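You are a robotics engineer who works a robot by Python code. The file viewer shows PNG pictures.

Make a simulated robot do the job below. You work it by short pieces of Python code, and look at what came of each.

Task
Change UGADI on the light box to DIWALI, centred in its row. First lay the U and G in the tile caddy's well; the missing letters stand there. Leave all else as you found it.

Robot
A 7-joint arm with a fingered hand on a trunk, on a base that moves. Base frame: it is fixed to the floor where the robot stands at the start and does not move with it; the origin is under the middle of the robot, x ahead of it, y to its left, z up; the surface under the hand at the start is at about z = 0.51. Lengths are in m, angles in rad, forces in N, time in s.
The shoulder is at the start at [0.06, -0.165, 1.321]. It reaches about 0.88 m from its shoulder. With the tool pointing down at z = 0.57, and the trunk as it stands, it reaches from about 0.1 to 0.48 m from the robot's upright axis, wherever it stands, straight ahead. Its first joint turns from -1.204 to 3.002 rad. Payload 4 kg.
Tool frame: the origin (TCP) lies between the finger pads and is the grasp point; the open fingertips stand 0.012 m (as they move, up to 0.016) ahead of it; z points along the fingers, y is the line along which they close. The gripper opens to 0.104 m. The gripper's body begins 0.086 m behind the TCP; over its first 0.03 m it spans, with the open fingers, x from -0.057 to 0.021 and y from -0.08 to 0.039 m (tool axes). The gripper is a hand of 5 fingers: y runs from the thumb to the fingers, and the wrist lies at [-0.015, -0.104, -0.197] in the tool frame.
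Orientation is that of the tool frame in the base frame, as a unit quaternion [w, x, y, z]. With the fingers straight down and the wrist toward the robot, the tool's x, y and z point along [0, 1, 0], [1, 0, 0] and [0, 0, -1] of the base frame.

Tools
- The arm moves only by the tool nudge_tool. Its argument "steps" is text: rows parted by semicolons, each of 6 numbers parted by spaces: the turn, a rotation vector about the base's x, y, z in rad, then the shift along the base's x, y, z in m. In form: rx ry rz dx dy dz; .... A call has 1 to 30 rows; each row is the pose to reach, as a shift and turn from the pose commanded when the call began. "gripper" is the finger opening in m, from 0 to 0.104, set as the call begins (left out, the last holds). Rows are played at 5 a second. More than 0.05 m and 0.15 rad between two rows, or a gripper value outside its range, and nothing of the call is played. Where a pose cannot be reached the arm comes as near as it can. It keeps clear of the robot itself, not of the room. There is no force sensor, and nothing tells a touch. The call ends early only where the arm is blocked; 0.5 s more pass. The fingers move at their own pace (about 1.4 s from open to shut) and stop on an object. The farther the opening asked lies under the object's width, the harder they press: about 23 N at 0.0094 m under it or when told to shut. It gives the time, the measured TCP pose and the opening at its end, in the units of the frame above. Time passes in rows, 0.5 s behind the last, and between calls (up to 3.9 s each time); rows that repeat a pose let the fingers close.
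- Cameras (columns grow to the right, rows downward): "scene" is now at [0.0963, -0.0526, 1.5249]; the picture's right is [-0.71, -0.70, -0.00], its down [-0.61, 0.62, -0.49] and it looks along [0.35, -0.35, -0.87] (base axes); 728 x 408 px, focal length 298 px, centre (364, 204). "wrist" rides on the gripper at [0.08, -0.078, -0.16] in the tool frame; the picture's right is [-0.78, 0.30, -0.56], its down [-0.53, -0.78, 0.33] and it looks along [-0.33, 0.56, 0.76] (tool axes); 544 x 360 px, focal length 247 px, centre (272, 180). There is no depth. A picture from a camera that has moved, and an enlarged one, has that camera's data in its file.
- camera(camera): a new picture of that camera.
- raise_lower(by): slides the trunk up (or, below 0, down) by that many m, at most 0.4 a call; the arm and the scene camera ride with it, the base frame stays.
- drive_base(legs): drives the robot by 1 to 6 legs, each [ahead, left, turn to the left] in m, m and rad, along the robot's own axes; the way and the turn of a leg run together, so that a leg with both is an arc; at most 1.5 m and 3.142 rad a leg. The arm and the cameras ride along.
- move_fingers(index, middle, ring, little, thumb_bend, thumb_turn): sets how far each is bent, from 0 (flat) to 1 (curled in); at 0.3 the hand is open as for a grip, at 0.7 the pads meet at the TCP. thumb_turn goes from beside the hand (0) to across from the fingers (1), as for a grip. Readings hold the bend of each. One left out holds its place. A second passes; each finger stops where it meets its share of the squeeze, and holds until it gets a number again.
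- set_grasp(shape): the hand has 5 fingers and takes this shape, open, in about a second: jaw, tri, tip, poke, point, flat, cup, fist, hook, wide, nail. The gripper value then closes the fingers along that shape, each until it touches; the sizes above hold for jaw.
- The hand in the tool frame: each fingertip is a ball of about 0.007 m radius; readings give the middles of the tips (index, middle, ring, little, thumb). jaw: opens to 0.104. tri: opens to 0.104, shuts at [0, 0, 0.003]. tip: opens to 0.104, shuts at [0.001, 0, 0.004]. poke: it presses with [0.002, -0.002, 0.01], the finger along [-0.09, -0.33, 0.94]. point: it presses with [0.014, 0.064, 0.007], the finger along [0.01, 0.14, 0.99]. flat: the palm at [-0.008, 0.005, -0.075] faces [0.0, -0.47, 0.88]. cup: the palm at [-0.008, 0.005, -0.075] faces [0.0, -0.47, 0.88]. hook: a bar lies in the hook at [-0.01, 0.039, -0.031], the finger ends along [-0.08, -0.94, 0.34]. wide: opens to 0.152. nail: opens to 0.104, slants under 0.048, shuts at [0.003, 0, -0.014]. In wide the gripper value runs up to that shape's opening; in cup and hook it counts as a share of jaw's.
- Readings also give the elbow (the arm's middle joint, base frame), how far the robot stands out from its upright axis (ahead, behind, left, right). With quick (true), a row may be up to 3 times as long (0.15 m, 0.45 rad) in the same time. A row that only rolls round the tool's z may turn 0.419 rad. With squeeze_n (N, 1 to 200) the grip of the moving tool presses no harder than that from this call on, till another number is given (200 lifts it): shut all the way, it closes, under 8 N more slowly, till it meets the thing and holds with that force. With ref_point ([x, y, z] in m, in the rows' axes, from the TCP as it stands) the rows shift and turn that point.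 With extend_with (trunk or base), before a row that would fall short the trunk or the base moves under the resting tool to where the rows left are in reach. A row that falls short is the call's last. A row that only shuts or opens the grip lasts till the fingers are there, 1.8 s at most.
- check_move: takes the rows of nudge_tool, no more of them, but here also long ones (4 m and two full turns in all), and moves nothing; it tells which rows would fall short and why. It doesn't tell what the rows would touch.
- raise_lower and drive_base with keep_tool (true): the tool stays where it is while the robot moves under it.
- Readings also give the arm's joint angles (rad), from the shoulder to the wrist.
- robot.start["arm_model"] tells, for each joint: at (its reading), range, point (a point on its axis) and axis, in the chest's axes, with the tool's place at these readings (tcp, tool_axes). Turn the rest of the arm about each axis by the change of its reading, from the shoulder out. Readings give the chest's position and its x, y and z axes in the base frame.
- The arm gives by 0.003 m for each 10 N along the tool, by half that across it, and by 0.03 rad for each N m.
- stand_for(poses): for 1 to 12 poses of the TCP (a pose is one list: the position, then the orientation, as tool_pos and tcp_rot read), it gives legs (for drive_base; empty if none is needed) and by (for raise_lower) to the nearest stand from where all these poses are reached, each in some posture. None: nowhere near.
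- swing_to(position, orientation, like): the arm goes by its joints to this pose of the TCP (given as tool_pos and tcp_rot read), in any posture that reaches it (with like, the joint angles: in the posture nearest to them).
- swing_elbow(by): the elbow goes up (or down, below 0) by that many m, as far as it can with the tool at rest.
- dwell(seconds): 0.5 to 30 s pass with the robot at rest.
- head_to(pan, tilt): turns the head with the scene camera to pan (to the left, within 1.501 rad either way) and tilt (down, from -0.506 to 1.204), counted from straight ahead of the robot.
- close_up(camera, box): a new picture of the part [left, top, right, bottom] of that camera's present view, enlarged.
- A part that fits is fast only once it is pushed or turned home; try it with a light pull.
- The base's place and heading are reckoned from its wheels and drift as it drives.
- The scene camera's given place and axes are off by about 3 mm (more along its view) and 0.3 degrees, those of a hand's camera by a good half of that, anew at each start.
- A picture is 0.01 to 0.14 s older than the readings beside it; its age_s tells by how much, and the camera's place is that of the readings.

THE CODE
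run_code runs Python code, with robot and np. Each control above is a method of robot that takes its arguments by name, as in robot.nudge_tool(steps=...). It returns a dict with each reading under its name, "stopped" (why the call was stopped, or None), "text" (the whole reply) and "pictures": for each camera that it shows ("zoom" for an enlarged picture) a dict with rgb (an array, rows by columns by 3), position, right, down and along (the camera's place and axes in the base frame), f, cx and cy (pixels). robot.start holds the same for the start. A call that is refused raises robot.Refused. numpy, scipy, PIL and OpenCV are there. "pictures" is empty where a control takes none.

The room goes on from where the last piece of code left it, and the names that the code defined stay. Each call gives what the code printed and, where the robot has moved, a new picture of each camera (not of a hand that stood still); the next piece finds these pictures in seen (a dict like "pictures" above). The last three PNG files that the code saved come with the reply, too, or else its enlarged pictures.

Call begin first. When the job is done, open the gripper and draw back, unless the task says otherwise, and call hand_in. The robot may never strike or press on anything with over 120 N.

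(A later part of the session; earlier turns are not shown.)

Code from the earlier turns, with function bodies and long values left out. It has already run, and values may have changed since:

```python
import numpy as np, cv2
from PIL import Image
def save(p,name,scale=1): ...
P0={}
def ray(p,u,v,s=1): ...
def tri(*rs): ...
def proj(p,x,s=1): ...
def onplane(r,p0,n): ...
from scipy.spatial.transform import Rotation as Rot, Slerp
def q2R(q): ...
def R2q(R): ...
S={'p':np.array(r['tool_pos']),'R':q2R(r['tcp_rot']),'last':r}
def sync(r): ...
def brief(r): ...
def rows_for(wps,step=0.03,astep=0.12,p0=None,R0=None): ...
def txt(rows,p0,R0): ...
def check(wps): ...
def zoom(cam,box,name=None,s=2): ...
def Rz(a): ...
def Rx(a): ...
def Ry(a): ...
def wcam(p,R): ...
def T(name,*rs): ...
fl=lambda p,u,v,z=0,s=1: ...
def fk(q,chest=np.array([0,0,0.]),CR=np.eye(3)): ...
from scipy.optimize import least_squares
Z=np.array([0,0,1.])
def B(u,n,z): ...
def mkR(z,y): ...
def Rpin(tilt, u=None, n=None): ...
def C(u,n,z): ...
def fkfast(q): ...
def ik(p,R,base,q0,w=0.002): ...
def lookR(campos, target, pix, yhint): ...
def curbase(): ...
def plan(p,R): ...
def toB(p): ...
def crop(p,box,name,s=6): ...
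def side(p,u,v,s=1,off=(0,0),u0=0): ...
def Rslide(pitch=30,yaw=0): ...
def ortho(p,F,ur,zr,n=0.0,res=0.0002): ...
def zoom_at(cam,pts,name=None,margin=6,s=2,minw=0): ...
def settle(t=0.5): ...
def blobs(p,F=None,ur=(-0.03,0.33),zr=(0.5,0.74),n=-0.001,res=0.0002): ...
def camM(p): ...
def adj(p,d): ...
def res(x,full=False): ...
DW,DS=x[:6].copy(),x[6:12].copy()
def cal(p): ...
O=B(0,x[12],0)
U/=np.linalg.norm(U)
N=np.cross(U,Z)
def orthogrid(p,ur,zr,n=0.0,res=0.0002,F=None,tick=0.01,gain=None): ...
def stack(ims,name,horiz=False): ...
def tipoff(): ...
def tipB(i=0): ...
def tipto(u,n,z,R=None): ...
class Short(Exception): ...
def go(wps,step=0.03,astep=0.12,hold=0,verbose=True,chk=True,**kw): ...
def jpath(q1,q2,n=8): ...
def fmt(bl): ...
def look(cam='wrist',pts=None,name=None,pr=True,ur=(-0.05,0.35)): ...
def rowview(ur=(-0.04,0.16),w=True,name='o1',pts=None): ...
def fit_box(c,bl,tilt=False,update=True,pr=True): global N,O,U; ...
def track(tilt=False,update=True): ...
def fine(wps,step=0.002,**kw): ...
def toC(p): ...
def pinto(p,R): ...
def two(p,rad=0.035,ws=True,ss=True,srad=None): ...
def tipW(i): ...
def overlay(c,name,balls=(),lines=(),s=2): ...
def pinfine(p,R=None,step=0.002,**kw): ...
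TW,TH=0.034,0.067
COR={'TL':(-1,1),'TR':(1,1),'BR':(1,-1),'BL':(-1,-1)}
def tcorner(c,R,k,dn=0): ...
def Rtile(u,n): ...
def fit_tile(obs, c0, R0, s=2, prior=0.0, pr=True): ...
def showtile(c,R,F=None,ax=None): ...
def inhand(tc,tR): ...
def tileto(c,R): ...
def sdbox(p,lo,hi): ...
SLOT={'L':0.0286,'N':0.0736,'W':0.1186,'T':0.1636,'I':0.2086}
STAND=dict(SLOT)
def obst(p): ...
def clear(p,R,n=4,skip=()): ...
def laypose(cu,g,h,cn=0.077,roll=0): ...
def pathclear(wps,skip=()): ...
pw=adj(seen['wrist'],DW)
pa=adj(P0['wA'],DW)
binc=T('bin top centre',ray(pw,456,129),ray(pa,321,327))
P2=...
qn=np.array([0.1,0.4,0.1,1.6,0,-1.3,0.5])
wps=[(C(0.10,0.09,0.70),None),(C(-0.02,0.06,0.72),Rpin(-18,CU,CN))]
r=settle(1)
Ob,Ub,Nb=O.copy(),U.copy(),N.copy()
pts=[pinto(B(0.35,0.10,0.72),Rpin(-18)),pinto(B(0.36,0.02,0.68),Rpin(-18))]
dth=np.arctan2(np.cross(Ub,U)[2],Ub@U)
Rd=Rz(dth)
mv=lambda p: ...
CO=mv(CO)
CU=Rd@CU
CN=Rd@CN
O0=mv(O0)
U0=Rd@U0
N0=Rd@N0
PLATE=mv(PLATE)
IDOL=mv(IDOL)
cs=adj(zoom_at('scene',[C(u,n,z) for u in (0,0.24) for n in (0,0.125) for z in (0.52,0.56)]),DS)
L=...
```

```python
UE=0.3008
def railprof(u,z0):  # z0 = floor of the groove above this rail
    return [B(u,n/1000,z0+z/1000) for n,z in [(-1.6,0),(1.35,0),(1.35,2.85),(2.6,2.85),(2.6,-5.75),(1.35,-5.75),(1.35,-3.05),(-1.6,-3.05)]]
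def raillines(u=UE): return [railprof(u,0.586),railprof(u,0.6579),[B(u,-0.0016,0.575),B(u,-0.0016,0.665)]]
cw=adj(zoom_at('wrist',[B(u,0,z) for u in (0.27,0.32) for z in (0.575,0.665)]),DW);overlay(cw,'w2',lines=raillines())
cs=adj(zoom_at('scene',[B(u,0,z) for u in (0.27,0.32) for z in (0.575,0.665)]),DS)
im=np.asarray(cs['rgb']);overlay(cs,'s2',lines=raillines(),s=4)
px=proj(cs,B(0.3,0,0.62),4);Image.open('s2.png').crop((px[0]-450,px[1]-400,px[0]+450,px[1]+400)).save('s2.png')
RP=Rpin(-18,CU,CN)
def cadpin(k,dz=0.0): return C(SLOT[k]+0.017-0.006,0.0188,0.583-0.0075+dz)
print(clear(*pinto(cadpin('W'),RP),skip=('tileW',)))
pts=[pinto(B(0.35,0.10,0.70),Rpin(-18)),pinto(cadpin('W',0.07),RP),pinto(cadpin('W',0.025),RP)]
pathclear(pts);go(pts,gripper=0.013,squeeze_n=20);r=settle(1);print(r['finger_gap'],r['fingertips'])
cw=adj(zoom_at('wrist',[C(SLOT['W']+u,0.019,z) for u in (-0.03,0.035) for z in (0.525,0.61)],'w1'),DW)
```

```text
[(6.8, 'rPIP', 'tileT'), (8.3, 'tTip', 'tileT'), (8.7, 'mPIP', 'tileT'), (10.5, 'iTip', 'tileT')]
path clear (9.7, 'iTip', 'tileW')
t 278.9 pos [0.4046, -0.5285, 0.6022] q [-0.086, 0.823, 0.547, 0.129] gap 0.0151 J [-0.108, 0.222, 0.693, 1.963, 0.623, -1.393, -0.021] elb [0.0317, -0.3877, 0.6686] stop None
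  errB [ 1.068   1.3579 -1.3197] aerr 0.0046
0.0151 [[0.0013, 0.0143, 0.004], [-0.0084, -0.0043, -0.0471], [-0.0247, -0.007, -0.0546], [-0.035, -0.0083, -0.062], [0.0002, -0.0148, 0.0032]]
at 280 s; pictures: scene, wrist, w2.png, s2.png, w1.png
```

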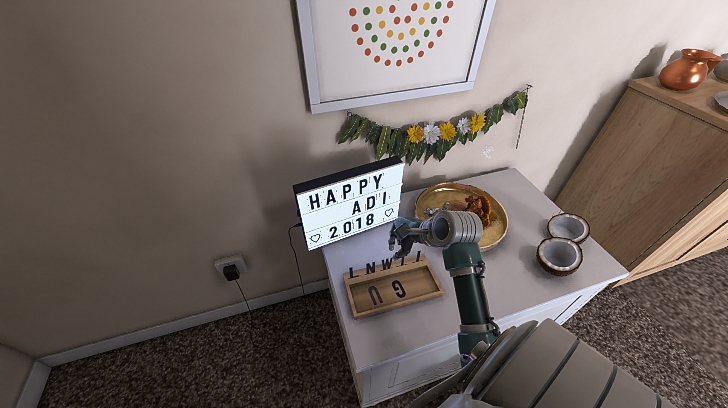

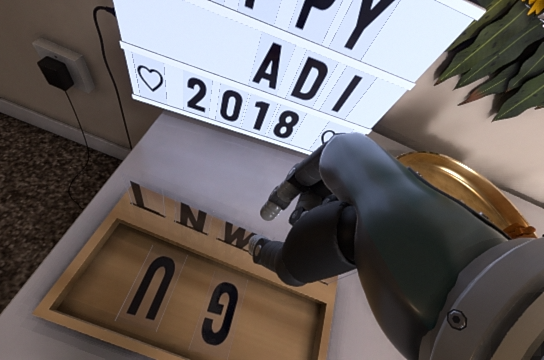

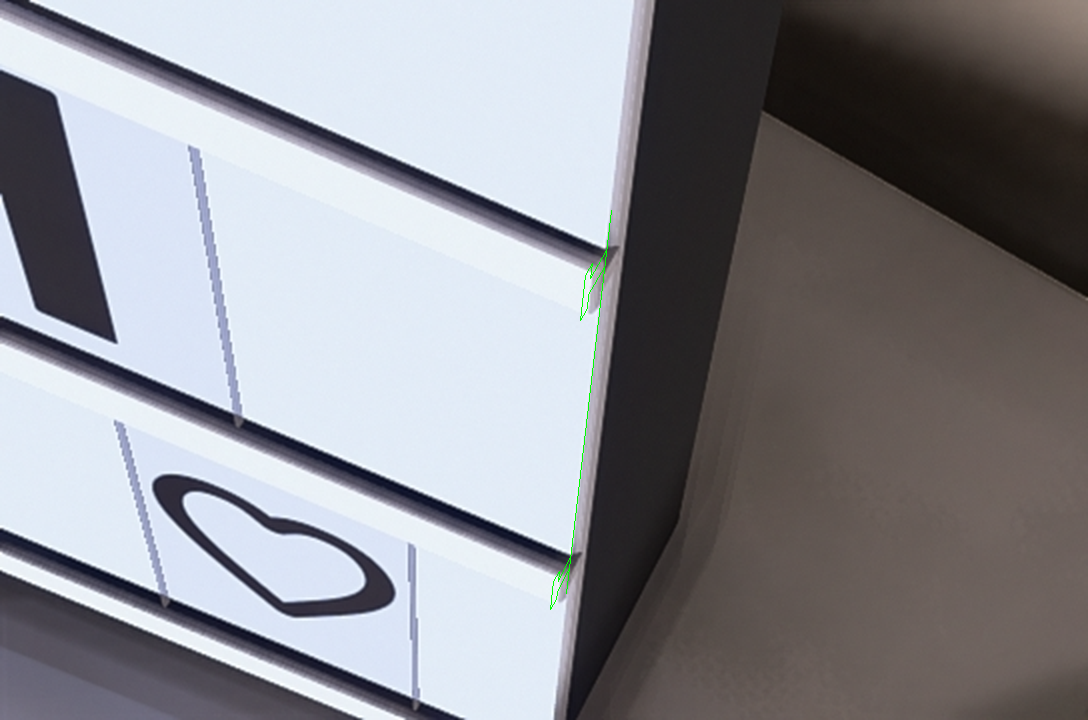

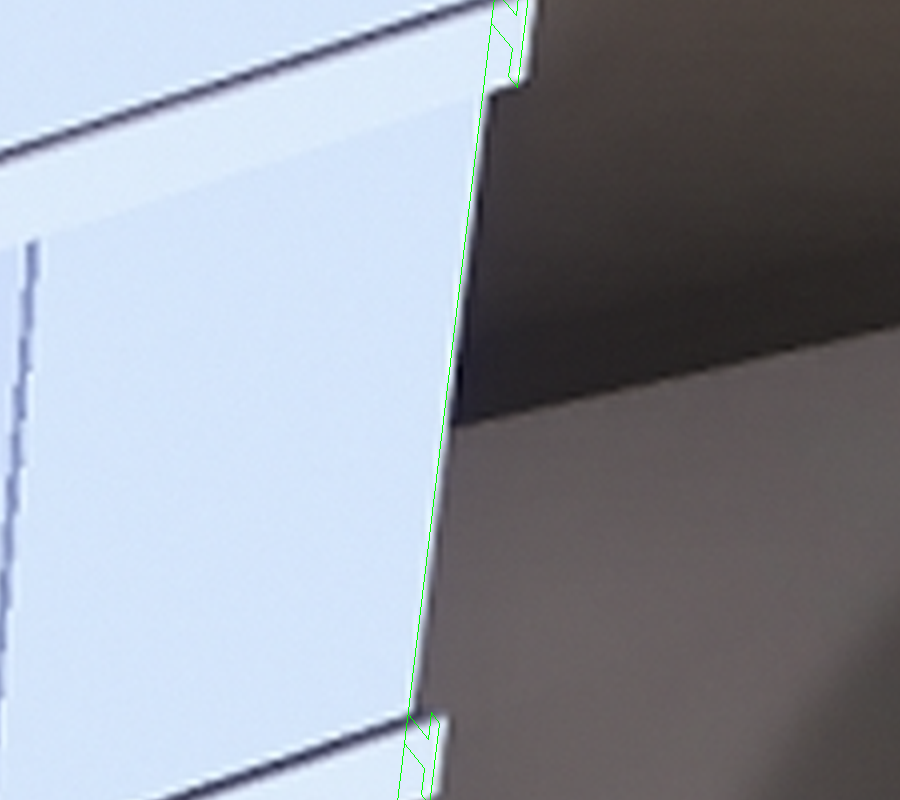

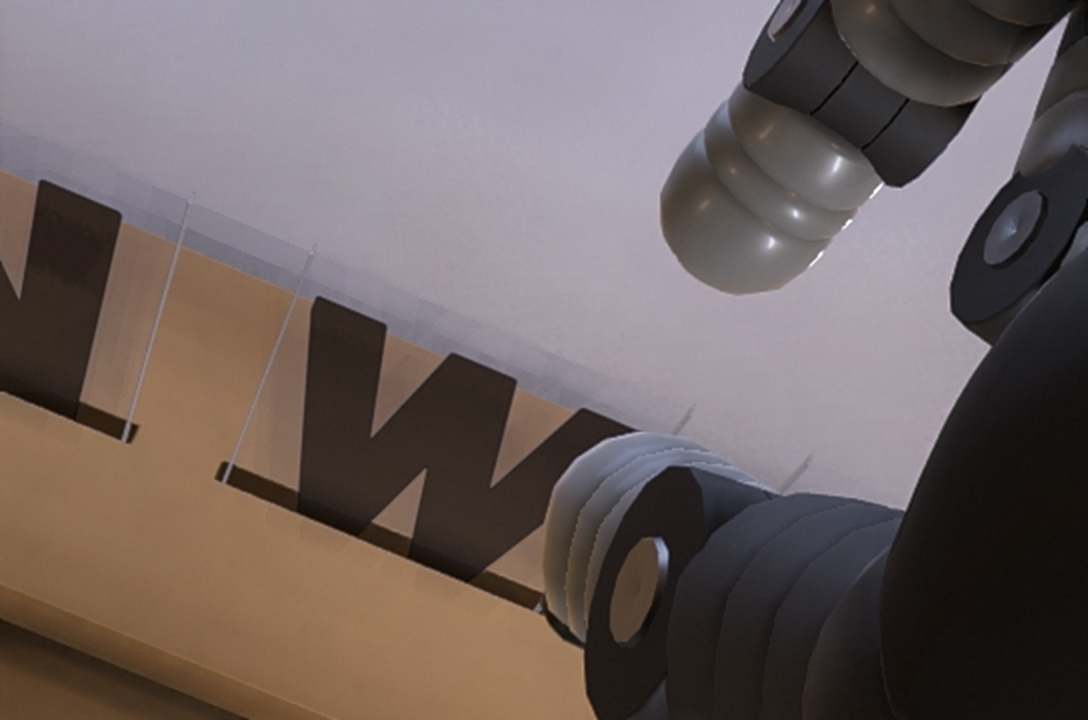

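```python
UE=0.3014
for nm,px in dict(sLb=(222,461),sLf=(216,479),sRN_b=(139,425),sRN_f=(131,444)).items(): print(nm,toC(onplane(ray(cw,*px,2),[0,0,0.5276],Z))*1000)
for nm,px in dict(TL=(314,247),TR=(693,406),T_TL=(811,457)).items(): print(nm,toC(onplane(ray(cw,*px,2),[0,0,0.583],Z))*1000)
cs=adj(zoom_at('scene',[C(SLOT['W']+u,0.019,z) for u in (-0.04,0.05) for z in (0.52,0.62)],'s1'),DS)
def tipC(i): return (toC(tipW(i))*1000).round(1)
print(tipC(0),tipC(4))
```

```text
sLb [101.8725  18.2181 527.6   ]
sLf [102.0909  20.0966 527.6   ]
sRN_b [ 92.9352  18.1289 527.6   ]
sRN_f [ 93.0569  20.1701 527.6   ]
TL [102.6936  16.0821 583.    ]
TR [136.5812  15.7336 583.    ]
T_TL [147.3725  15.744  583.    ]
[130.4   4.1 599. ] [131.7  33.2 599.4]
at 280 s; pictures: s1.png
```

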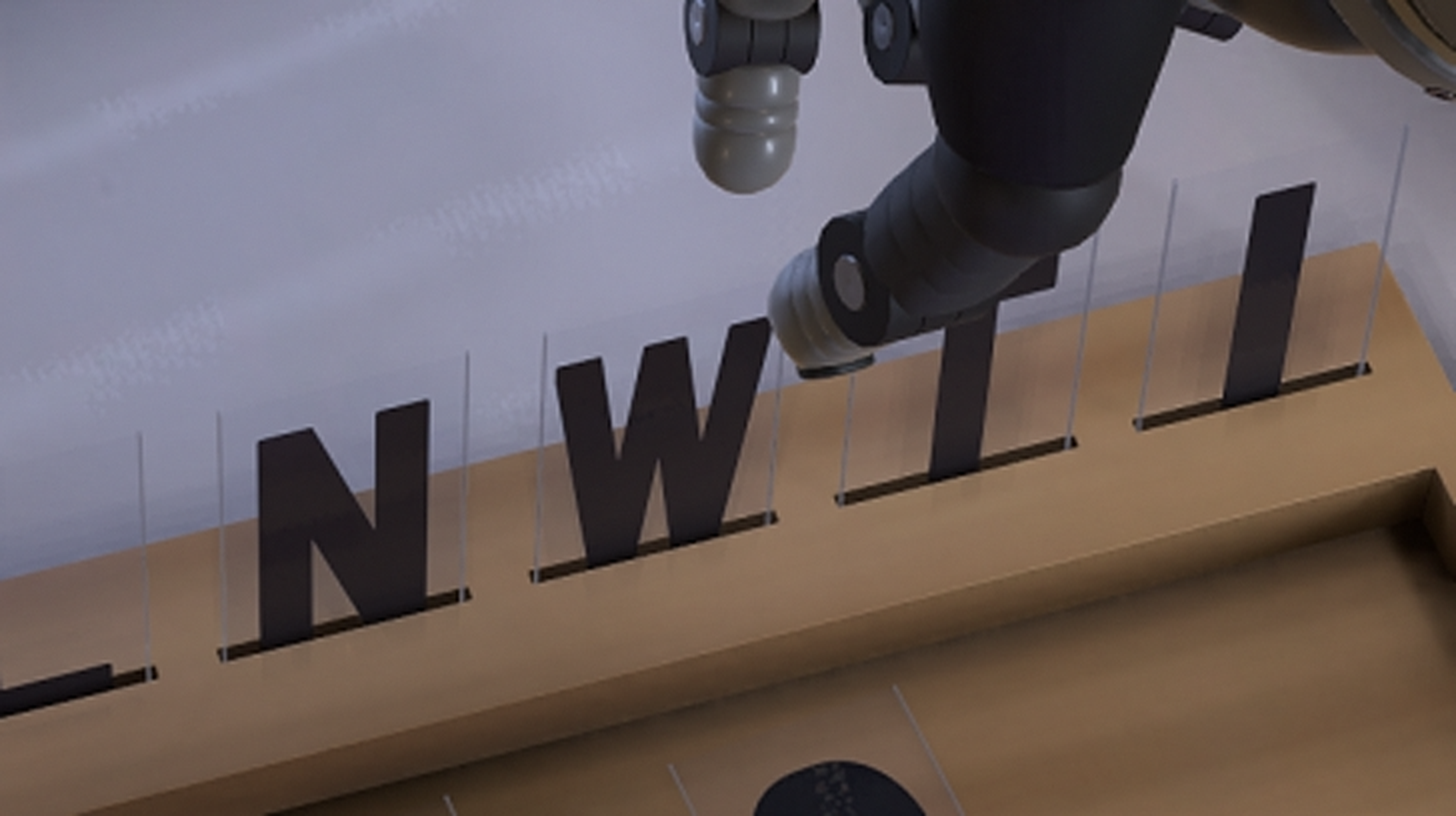

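```python
print(toC(T('W TL',ray(cw,314,247,2),ray(cs,546,334,2)))*1000)
print(toC(T('N TR',ray(cw,193,194,2),ray(cs,468,351,2)))*1000)
print(toC(T('slot L',ray(cw,219,470,2),ray(cs,531,577,2)))*1000)
print('scene only',[toC(onplane(ray(cs,*px,2),[0,0,0.5276],Z))*1000 for px in [(530,572),(532,583),(773,511),(778,521)]])
def cadfine(p,R=None,step=0.002,**kw):
    R=S['R'] if R is None else R
    go([pinto(p,R)],step=step,verbose=False,**kw); r=settle()
    print('idx',tipC(0),'thumb',tipC(4),'gap',r['finger_gap'],'errC',((toC(r['tool_pos'])-toC(S['p']))*1000).round(1)); return r
PO=np.array([0.001,-0.001,0.0035])
cadfine(C(0.1297,0.017,0.588),step=0.004)
cadfine(C(0.1297,0.017,0.5755))
cw=adj(zoom_at('wrist',[C(SLOT['W']+u,0.019,z) for u in (-0.03,0.035) for z in (0.525,0.60)],'w1'),DW)
cs=adj(zoom_at('scene',[C(SLOT['W']+u,0.019,z) for u in (-0.04,0.05) for z in (0.52,0.62)],'s1'),DS)
```

```text
W TL [ 0.4204 -0.5022  0.5785] [0.0001, 0.0001]
[102.4951  14.1566 578.4512]
N TR [ 0.4246 -0.4921  0.5789] [0.0001, 0.0001]
[ 91.5687  14.2276 578.8775]
slot L [ 0.4171 -0.4998  0.5253] [0.0004, 0.0004]
[101.6274  18.1767 525.3128]
scene only [array([100.9347,  18.4033, 527.6   ]), array([100.6584,  20.1564, 527.6   ]), array([136.8115,  18.2282, 527.6   ]), array([136.9366,  19.957 , 527.6   ])]
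idx [129.5   2.6 589. ] thumb [130.9  31.7 589.4] gap 0.0151 errC [0.3 0.9 1.4]
idx [131.1   2.3 573.2] thumb [132.5  31.3 573.6] gap 0.0151 errC [ 1.9  0.5 -1.9]
at 284 s; pictures: scene, wrist, w1.png, s1.png
```

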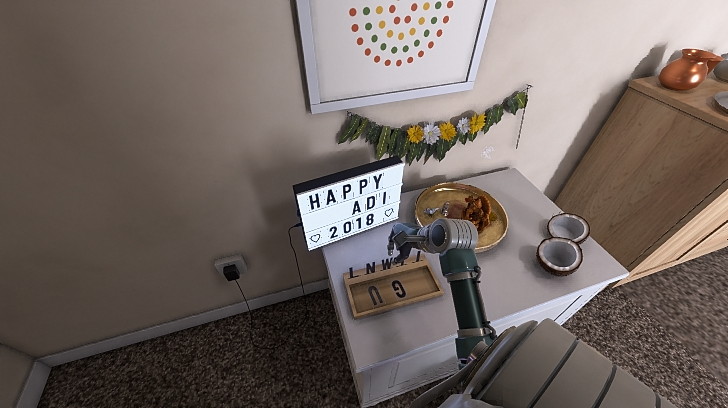

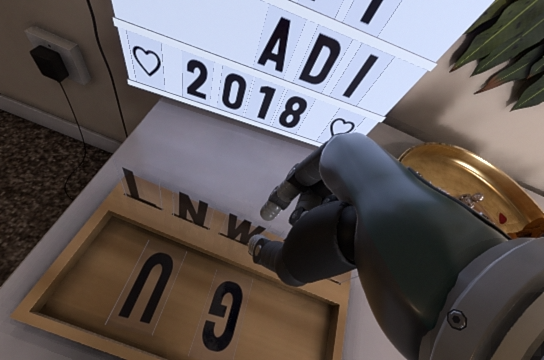

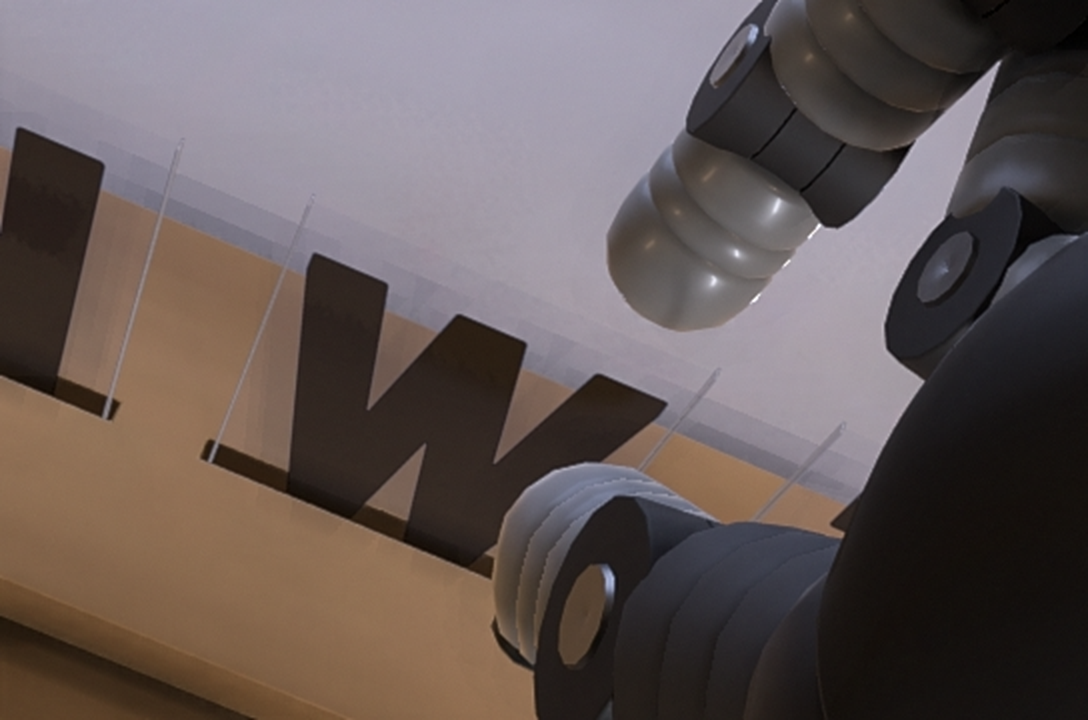

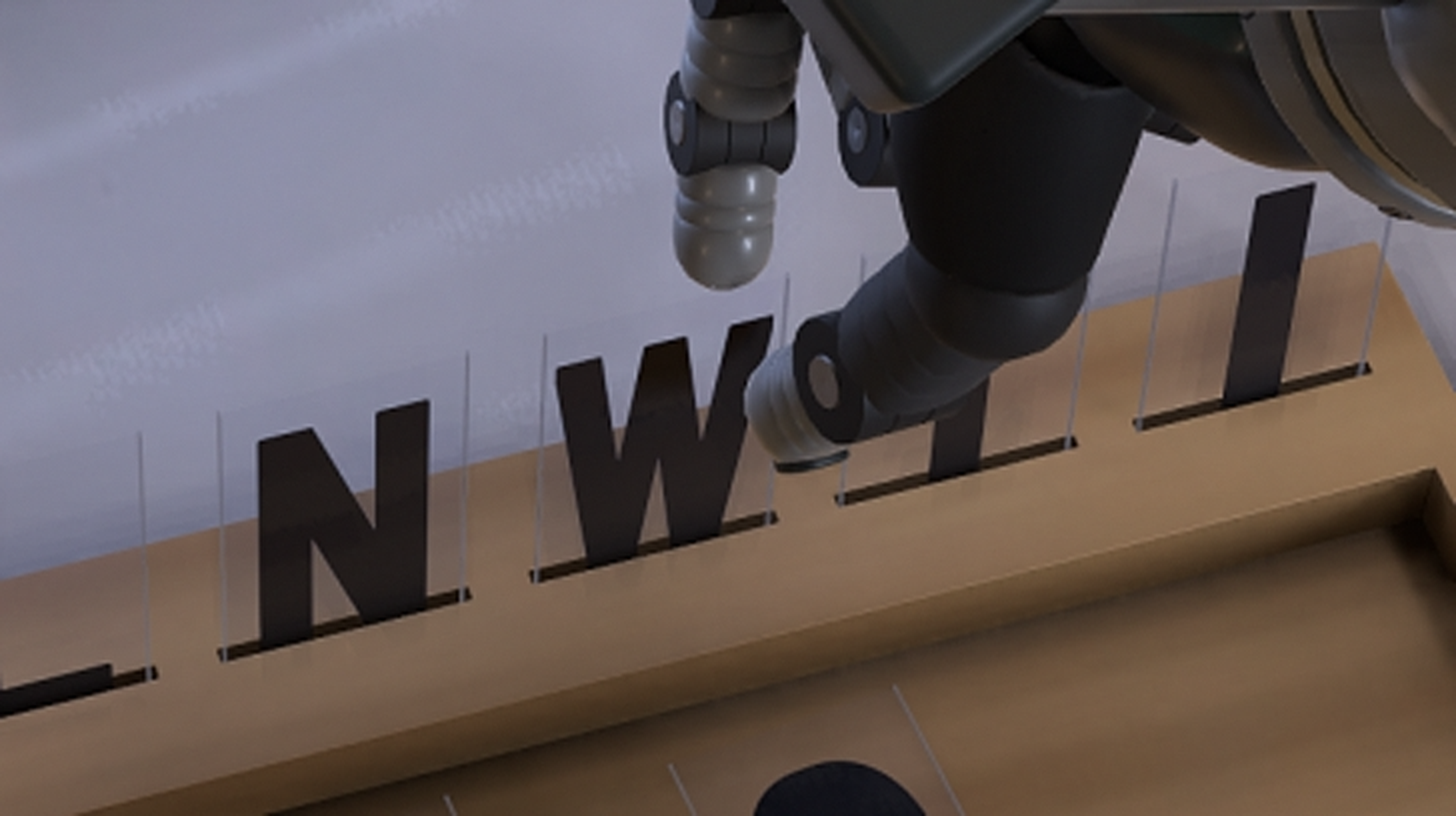

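```python
def TC(name,*rs,F=None):
    x,e=tri(*rs);print(name,((F or toC)(x)*1000).round(1),e);return x
TC('W TR',ray(cw,717,370,2),ray(cs,787,274,2));TC('W TL',ray(cw,313,195,2),ray(cs,546,334,2));TC('slot L',ray(cw,204,449,2),ray(cs,531,577,2))
TC('idx',ray(cw,680,259,2),ray(cs,723,240,2))
print(tipC(0),[proj(c_,tipW(0),2) for c_ in (cw,cs)],[proj(c_,tipW(4),2) for c_ in (cw,cs)])
```

```text
W TR [136.9  12.8 577.4] [0.0002, 0.0002]
W TL [102.   14.1 579.5] [0.0005, 0.0005]
slot L [101.   18.3 526.5] [0.0002, 0.0002]
idx [131.1   4.  575.4] [0.0001, 0.0001]
[131.1   2.3 573.2] [array([679.0023, 251.6795]), array([717.1653, 239.3346])] [array([579.5543, 577.8721]), array([799.5823, 409.0854])]
at 284 s; pictures: none, as the robot has not moved
```

```python
cadfine(C(0.1297,0.0175,0.573))
r=go([(S['p'],None)],gripper=0.0,squeeze_n=6,hold=6,verbose=False); r=settle(1)
print(r['finger_gap'],tipC(0),tipC(4))
cw=adj(zoom_at('wrist',[C(SLOT['W']+u,0.019,z) for u in (-0.03,0.035) for z in (0.525,0.60)],'w1'),DW)
cs=adj(zoom_at('scene',[C(SLOT['W']+u,0.019,z) for u in (-0.04,0.05) for z in (0.52,0.62)],'s1'),DS)
```

```text
idx [130.    2.7 572.6] thumb [131.4  31.8 573. ] gap 0.0151 errC [ 0.8  0.5 -0. ]
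0.0 [129.7  11.2 572.4] [131.3  23.4 573.9]
at 288 s; pictures: scene, wrist, w1.png, s1.png
```

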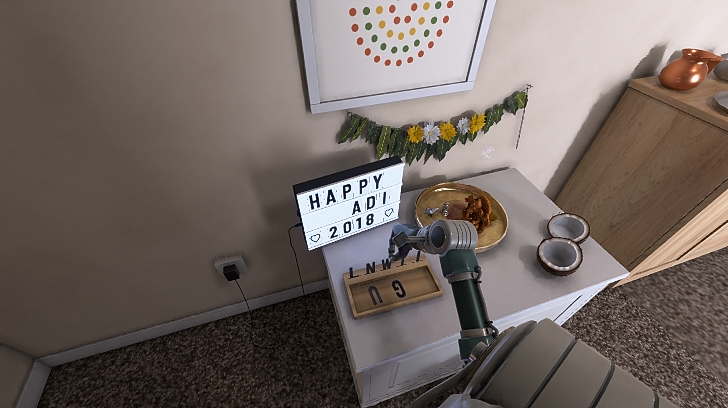

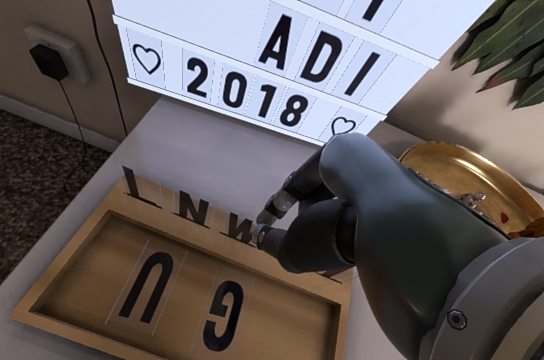

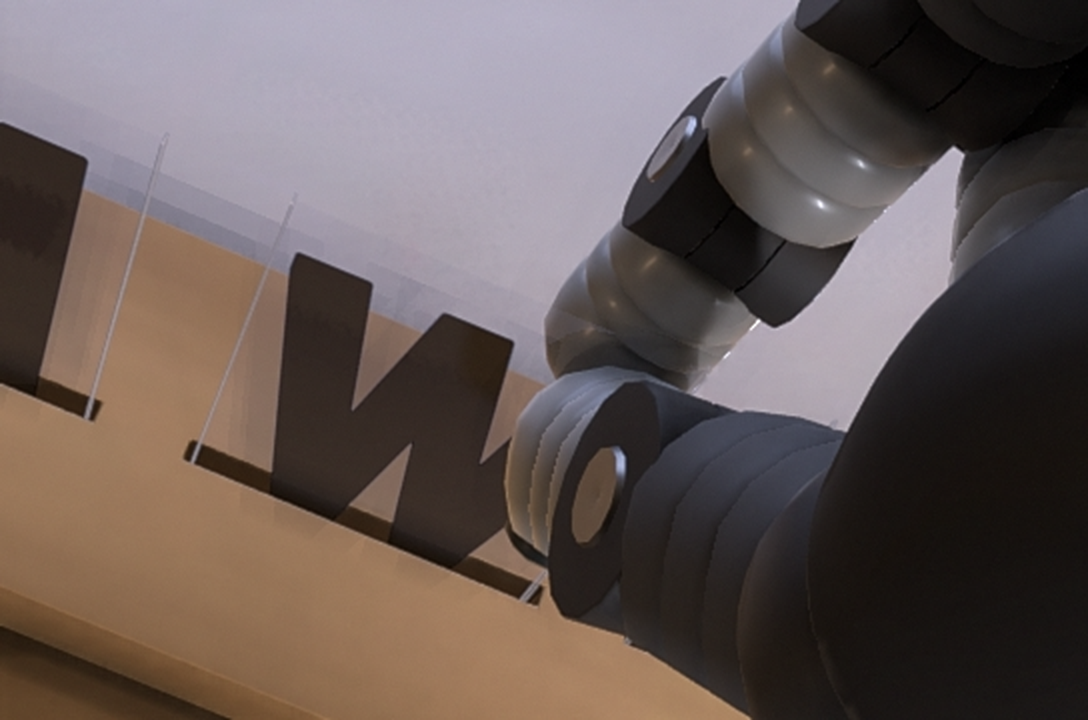

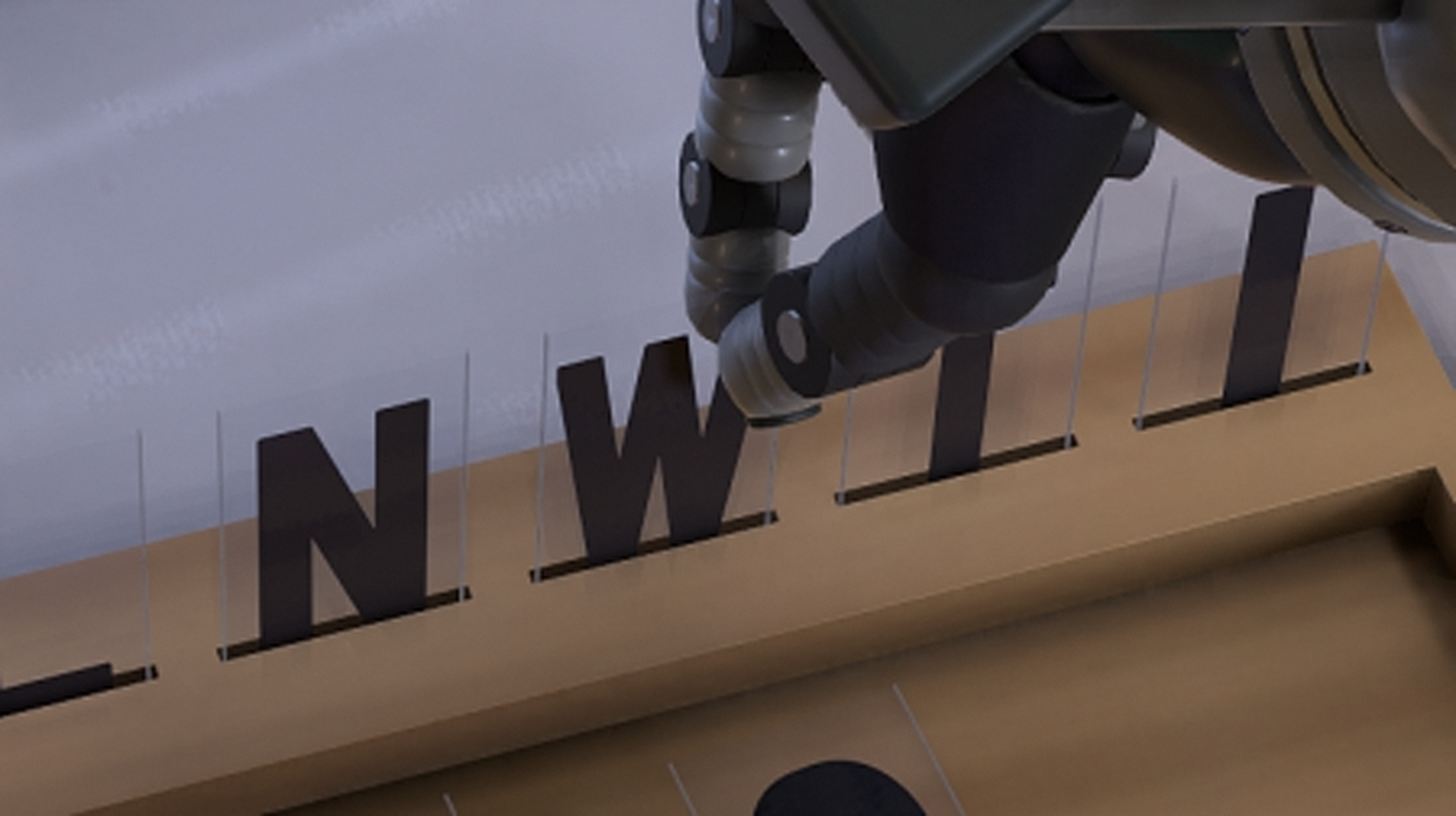

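```python
p0=S['p'].copy()
go([(p0+0.02*Z,None)],step=0.002,verbose=False)
go([(p0+0.045*Z,None)],step=0.005,verbose=False);r=settle(1)
print(r['finger_gap'],tipC(0),tipC(4))
cw=adj(zoom_at('wrist',[C(SLOT['W']+u,0.019,z) for u in (-0.025,0.03) for z in (0.55,0.63)],'w1'),DW)
cs=adj(zoom_at('scene',[C(SLOT['W']+u,0.019,z) for u in (-0.04,0.05) for z in (0.52,0.64)],'s1'),DS)
```

```text
0.0 [128.7   9.7 618.1] [130.2  21.9 619.6]
at 293 s; pictures: scene, wrist, w1.png, s1.png
```

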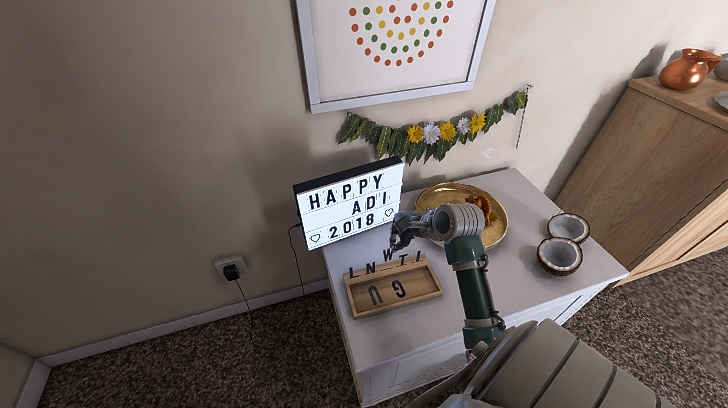

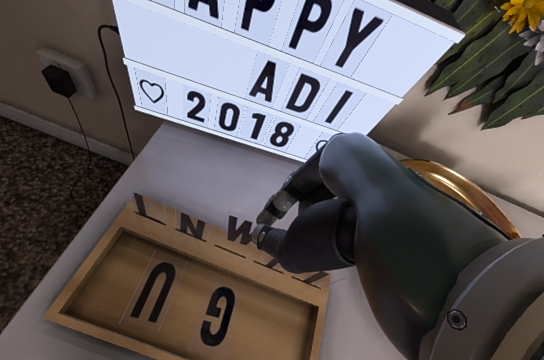

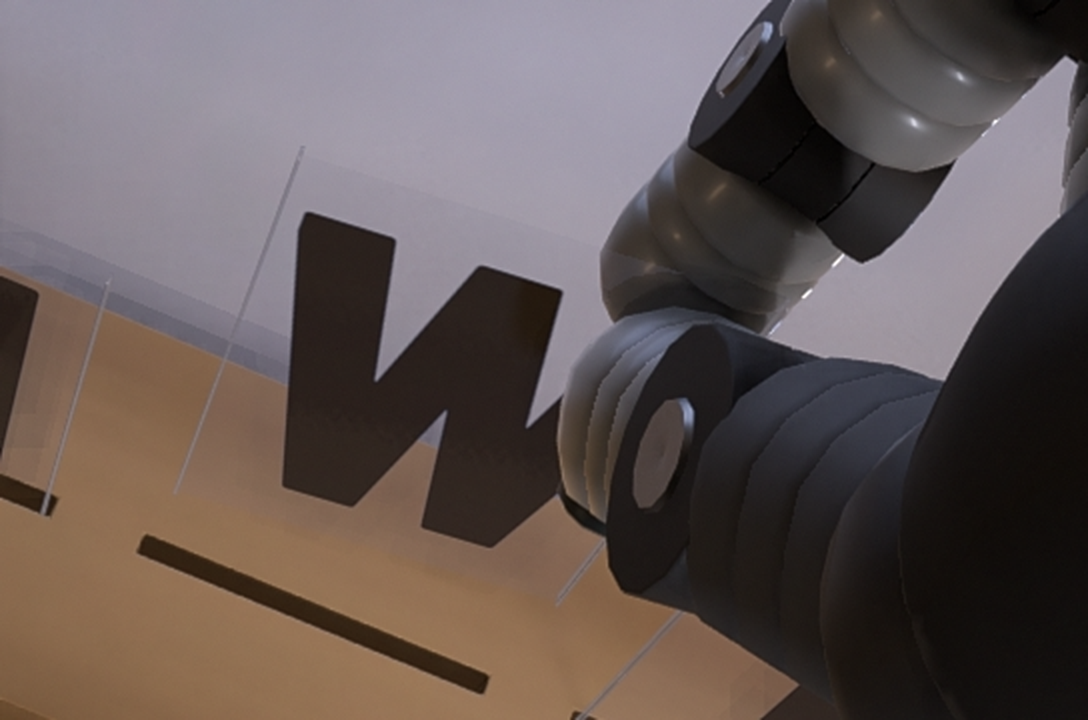

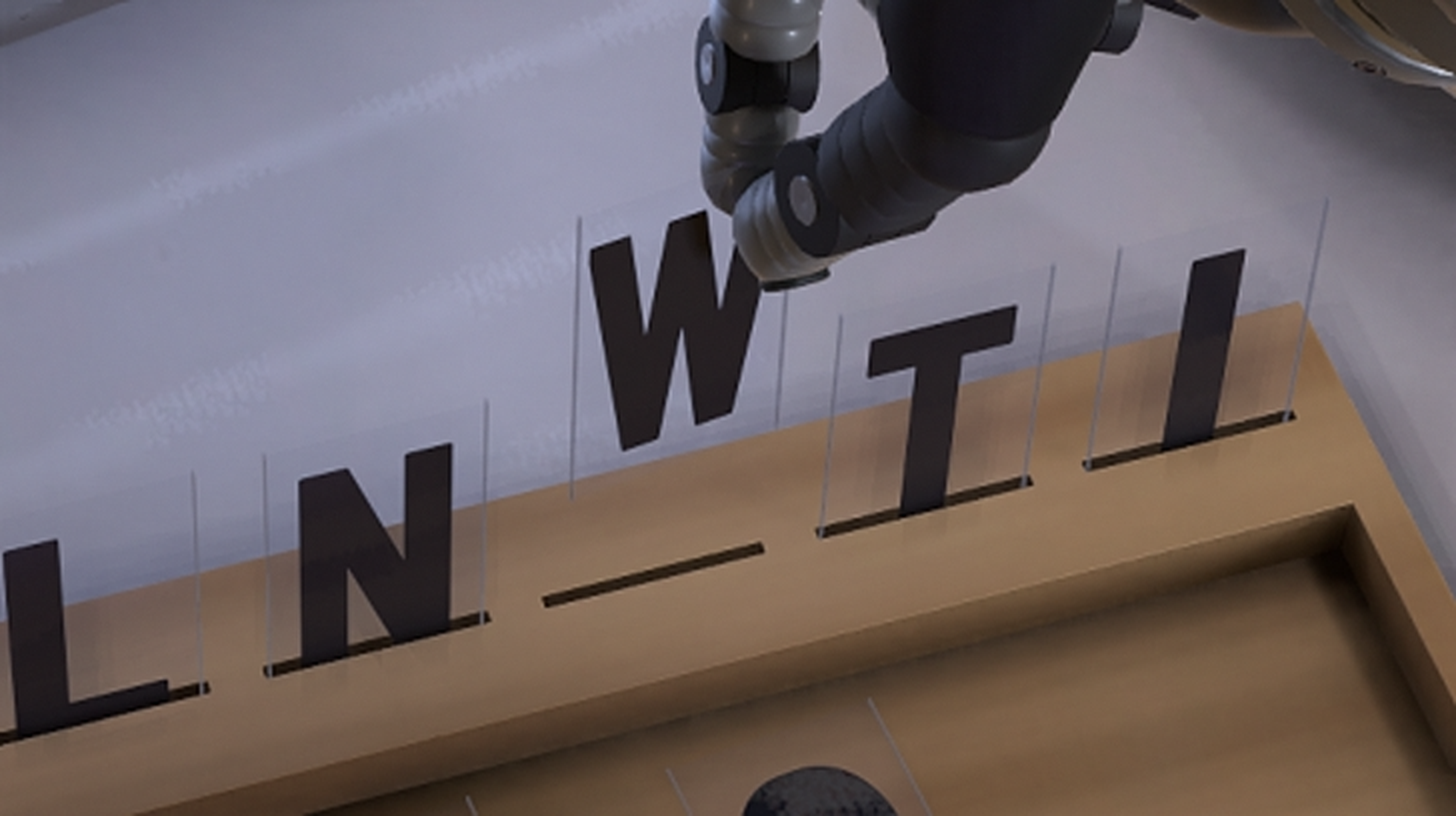

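```python
LM={}
def fit2(cams,obs,fixed,c0,R0,s=2,sig=(0.15,0.3),csig=(0.0012,0.0005),pr=True,known=None):
    # cams: [wrist,scene]; obs: (cam index,name,px); fixed: (cam index,point,px) ; letter points are free on the tile plane unless known
    known=dict(known or {})
    for k,(a,b) in COR.items(): known[k]=(a*TW/2,b*TH/2)
    free=sorted({k for _,k,_ in obs if isinstance(k,str) and k not in known})
    x0=np.zeros(18+2*len(free))
    for j,k in enumerate(free):
        i,_,px=[o for o in obs if o[1]==k][0];q=R0.T@(onplane(ray(cams[i],*px,s),c0,R0[:,1])-c0);x0[18+2*j:20+2*j]=q[[0,2]]
    def unpack(x):
        K_=dict(known);K_.update({k:x[18+2*j:20+2*j] for j,k in enumerate(free)})
        return c0+x[:3],Rot.from_rotvec(x[3:6]).as_matrix()@R0,[adj(cams[0],x[6:12]),adj(cams[1],x[12:18])],K_
    def f(x):
        c,R,cc,K_=unpack(x);e=[];P=lambda k:c+R@np.array([K_[k][0],0,K_[k][1]])
        for i,k,px in obs:
            cam=cc[i];px=np.array(px)/s;sc_=np.linalg.norm(c-cam['position'])/cam['f']*1000/sig[i]
            if isinstance(k,str): e+=list((proj(cam,P(k))-px)*sc_)
            else:
                a,b=[proj(cam,P(j)) for j in k];d=(b-a)/np.linalg.norm(b-a);e.append((d[0]*(px-a)[1]-d[1]*(px-a)[0])*sc_)
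        for i,X,px in fixed:
            cam=cc[i];px=np.array(px)/s
            if np.ndim(X)==1: e+=list((proj(cam,X)-px)*np.linalg.norm(X-cam['position'])/cam['f']*1000/sig[i])
            else:
                a,b=[proj(cam,j) for j in X];d=(b-a)/np.linalg.norm(b-a);e.append((d[0]*(px-a)[1]-d[1]*(px-a)[0])*np.linalg.norm(X[0]-cam['position'])/cam['f']*1000/sig[i])
        return np.r_[e,x[6:9]/csig[0],x[9:12]/0.003,x[12:15]/csig[1],x[15:18]/0.0005,x[:3]/0.05,x[3:6]/0.5]
    r=least_squares(f,x0,x_scale=0.001);c,R,cc,K_=unpack(r.x)
    if pr:
        cov=np.linalg.inv(r.jac.T@r.jac);sd=np.sqrt(np.diag(cov))
        print('chi',r.fun[:-18].round(1));print('cam corr',(r.x[6:18]*1000).round(1),'sd mm',(sd[:3]*1000).round(2),'deg',np.degrees(sd[3:6]).round(2))
    return c,R,cc,K_
w=dict(TL=(303,147),BL=(177,493),BR=(558,604),a=(303,211),b=(396,239),c=(481,265),d=(563,290),e=(282,486),f=(352,506),g=(422,526),h=(492,547))
s_=dict(TL=(581,217),BL=(572,499),BR=(777,428),a=(590,252),b=(630,236),c=(669,224),d=(707,211),e=(623,451),f=(660,438),g=(696,426),h=(732,413))
SL=lambda k,a,b:C(SLOT[k]+0.0002+a*0.018,0.0192+b*0.001,0.5276)
fixed=[(0,SL('W',-1,-1),(146,534)),(0,SL('W',-1,1),(136,551)),(0,SL('W',1,-1),(490,676)),(0,SL('W',1,1),(484,694)),(1,SL('W',-1,-1),(542,598)),(1,SL('W',-1,1),(546,608)),(1,SL('W',1,-1),(761,542)),(1,SL('W',1,1),(765,552))]
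tc,tR,cc,LM['W']=fit2([cw,cs],[(0,k,v) for k,v in w.items()]+[(1,k,v) for k,v in s_.items()],fixed,C(0.119,0.018,0.59),Rtile(CU,CN))
showtile(tc,tR,toC,(CU,CN));print({k:(np.array(v)*1000).round(1) for k,v in LM['W'].items()})
inhand(tc,tR);STAND.pop('W')
```

```text
chi [-0.2  0.3  0.2 -0.5  0.  -0.4  0.1  0.  -0.  -0.3 -0.1 -0.   0.  -0.
  0.1  0.1  0.2  0.2 -0.1  0.5 -0.2  0.3 -0.1 -0.8  0.6  0.9 -0.   0.4
 -0.3 -0.   0.5  0.5  0.2  0.  -0.1  0.  -0.3 -0.  -0.5 -0.2 -0.3 -0.5
  0.1 -0.4 -0.  -1.   0.7  0.5  0.1 -0.4 -0.8  0.7  0.2 -0.7  0.1 -0.3
 -0.2  0.5 -0.1  0.8]
cam corr [ 0.1  0.2  1.   0.7  1.4  1.5 -0.1 -0.   0.  -0.  -0.1  0. ] sd mm [0.27 0.24 0.63] deg [0.17 0.21 0.37]
  TL [101.8  19.7 628.4]  TR [135.6  16.  628.5]  BR [136.3  19.9 561.6]  BL [102.5  23.6 561.5]
  rot about u,n,z deg [-3.32  0.44  6.29]
{'TL': array([-17. ,  33.5]), 'TR': array([17. , 33.5]), 'BR': array([ 17. , -33.5]), 'BL': array([-17. , -33.5]), 'a': array([-15.5,  24.6]), 'b': array([-9. , 24.8]), 'c': array([-2.9, 24.8]), 'd': array([ 3.1, 24.8]), 'e': array([ -9.1, -25.4]), 'f': array([ -3. , -25.3]), 'g': array([  3. , -25.3]), 'h': array([  9.1, -25.3])}
in hand [ 0.004  -0.0033  0.0287] 
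 [[-0.9439  0.086   0.3187]
 [ 0.1098  0.9923  0.0573]
 [-0.3113  0.0891 -0.9461]]
at 293 s; pictures: none, as the robot has not moved
```

```python
Cf=lambda u,n,z:C(u,-z,0.5133+n)
cw2=adj(zoom_at('wrist',[C(u,n,0.513) for u in (0.04,0.16) for n in (0.035,0.12)]),DW)
cs2=adj(zoom_at('scene',[C(u,n,0.513) for u in (0.04,0.16) for n in (0.035,0.12)]),DS)
stack([orthogrid(c_,(0.04,0.16),(-0.125,-0.03),0,0.00015,F=Cf,gain=(20,170)) for c_ in (cw2,cs2)],'o1',True)
c=track();print([(round(d['uc']*1000,1),round(d['zc']*1000,1),round(d['h']*1000,1)) for d in blobs(c,n=0)])
```

```text
box: n=9 du -0.0 dnL 0.1 dnR 0.1 tilt(mm at row) 0.0 rms 0.19 | total L [ 6.2 -2.5] R [-0.3 -1. ]
mid (156.8,620.6,810) (202.7,620.1,980) (246.3,620.1,436)
[(np.float64(41.8), np.float64(691.1), np.float64(50.8)), (np.float64(84.9), np.float64(691.2), np.float64(50.6)), (np.float64(131.7), np.float64(691.2), np.float64(50.6)), (np.float64(178.9), np.float64(691.5), np.float64(50.8)), (np.float64(220.7), np.float64(691.6), np.float64(50.6)), (np.float64(156.8), np.float64(620.6), np.float64(50.6)), (np.float64(202.7), np.float64(620.1), np.float64(50.8)), (np.float64(246.3), np.float64(620.1), np.float64(50.8)), (np.float64(82.4), np.float64(548.2), np.float64(50.6)), (np.float64(126.1), np.float64(548.0), np.float64(51.8)), (np.float64(162.8), np.float64(547.6), np.float64(50.6)), (np.float64(200.7), np.float64(547.8), np.float64(51.8))]
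at 293 s; pictures: o1.png
```

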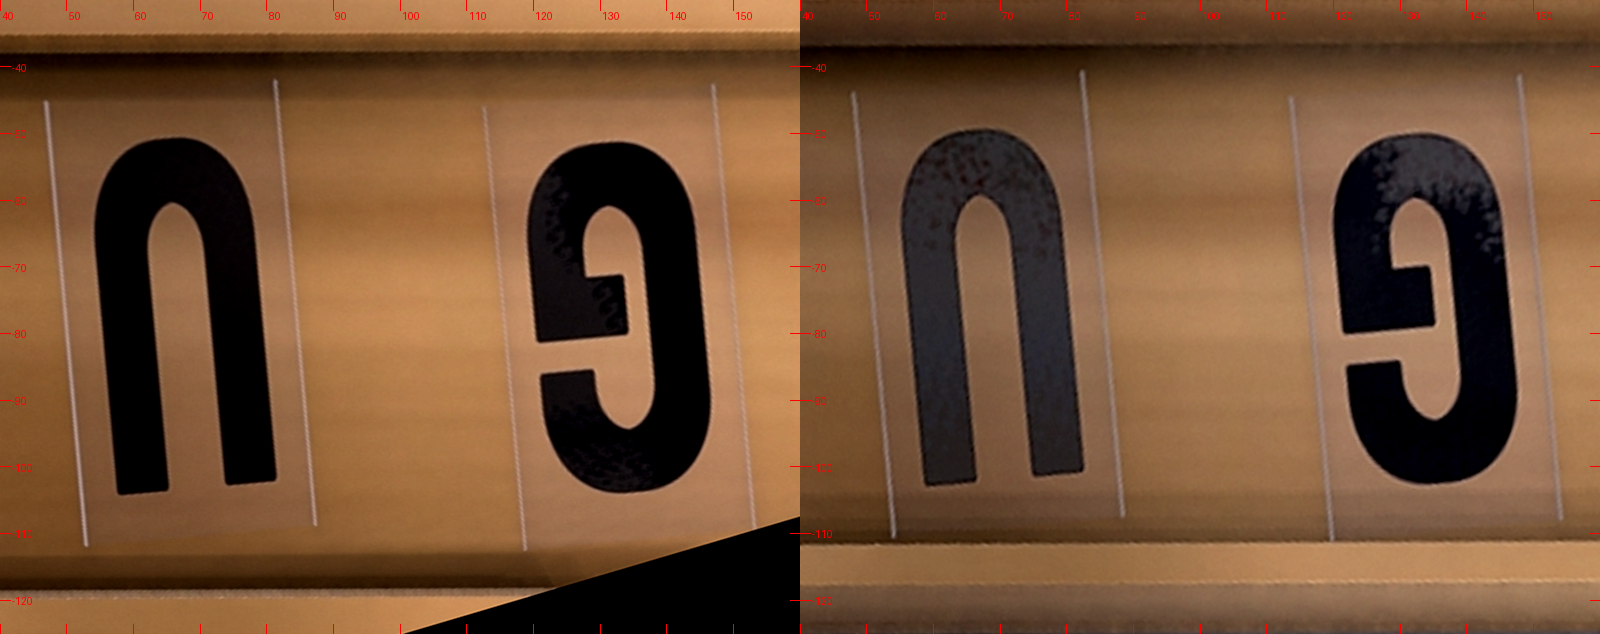

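```python
TW,TH=0.0343,0.0667
tc,tR,cc,LM['W']=fit2([cw,cs],[(0,k,v) for k,v in w.items()]+[(1,k,v) for k,v in s_.items()],fixed,C(0.119,0.018,0.59),Rtile(CU,CN))
showtile(tc,tR,toC,(CU,CN));inhand(tc,tR)
ZC=0.6206
def mouth(gap,n=-0.0001,z=None,R=None): return tileto(B(UE+TW/2+gap,n,ZC if z is None else z),Rtile(U,N) if R is None else R)
p,R=mouth(0.012);print(clear(p,R),clear(*mouth(-0.018)));plan(p,R)
wps=[(S['p']+0.05*Z,None),mouth(0.04,0.06,0.645),mouth(0.035,0.0,0.625)]
if pathclear(wps)>8:
    go(wps,step=0.015,astep=0.06);go([mouth(0.012)],step=0.003);r=settle(1)
def mouthviews(extra=0.0):
    pts=[B(u,0,z) for u in (0.272,0.352+extra) for z in (0.58,0.662)]
    cw=adj(zoom_at('wrist',pts,'w1',margin=3),DW);cs=adj(zoom_at('scene',pts,'s1'),DS)
    px=proj(cs,B(0.31,0,0.62));x0=int(px[0])-110;y0=int(px[1])-100
    crop(cs,(x0,y0,x0+220,y0+200),'s1',5);cs['off']=(x0,y0)
    return cw,cs
c=track();cw,cs=mouthviews()
```

```text
chi [-0.1  0.4 -0.5 -0.7  0.6 -0.3  0.2  0.   0.  -0.3 -0.1 -0.1  0.  -0.
  0.1  0.1  0.2  0.2 -0.1  0.4 -0.2  0.3 -0.2 -0.7  0.3  1.   0.4  0.3
 -0.5  0.   0.4  0.5  0.2  0.  -0.1  0.1 -0.3 -0.  -0.5 -0.1 -0.2 -0.5
  0.2 -0.4  0.1 -0.9  0.8  0.6 -0.1 -0.4 -1.   0.7  0.2 -0.8  0.2 -0.4
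 -0.2  0.4 -0.   0.7]
cam corr [ 0.3  0.1  0.7  0.7  0.6  1.8 -0.1 -0.   0.  -0.  -0.1  0. ] sd mm [0.27 0.23 0.63] deg [0.17 0.21 0.37]
  TL [101.9  19.5 627.9]  TR [136.   15.6 627.9]  BR [136.5  19.7 561.4]  BL [102.4  23.5 561.3]
  rot about u,n,z deg [-3.52  0.28  6.36]
in hand [ 0.0038 -0.0031  0.029 ] 
 [[-0.9447  0.0861  0.3164]
 [ 0.1109  0.992   0.0611]
 [-0.3086  0.0928 -0.9467]]
[(31.7, 'iTip', 'box'), (32.9, 'tTip', 'box'), (34.4, 'tIP', 'box'), (36.0, 'iDIP', 'box')] [(1.7, 'iTip', 'box'), (3.4, 'tTip', 'box'), (6.0, 'iDIP', 'box'), (11.6, 'tIP', 'box')]
ik [ 0.45  0.67  0.61  1.02  0.79 -1.27 -0.39] 0.0001 elb [ 0.18  -0.52   0.774] wr [ 0.394 -0.754  0.823]
path clear (46.3, 'tTip', 'tileT')
t 298.1 pos [0.5244, -0.7437, 0.65] q [-0.067, 0.807, 0.568, 0.148] gap 0.0 J [0.443, 0.745, 0.564, 0.97, 0.867, -1.237, -0.396] elb [0.172, -0.536, 0.7852] stop None
  errB [-0.2854 -0.7772 -1.4409] aerr 0.0046
t 300.3 pos [0.5298, -0.7208, 0.6457] q [-0.066, 0.806, 0.569, 0.149] gap 0.0 J [0.405, 0.702, 0.559, 1.061, 0.845, -1.237, -0.337] elb [0.1657, -0.5275, 0.771] stop None
  errB [-0.8129 -0.514  -1.3409] aerr 0.003
box: n=9 du -0.1 dnL -0.1 dnR 0.0 tilt(mm at row) 0.0 rms 0.19 | total L [ 6.3 -2.4] R [-0.3 -0.9]
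mid (156.9,620.6,810) (202.7,620.1,980) (246.3,620.2,436)
at 301 s; pictures: scene, wrist, w1.png, s1.png
```

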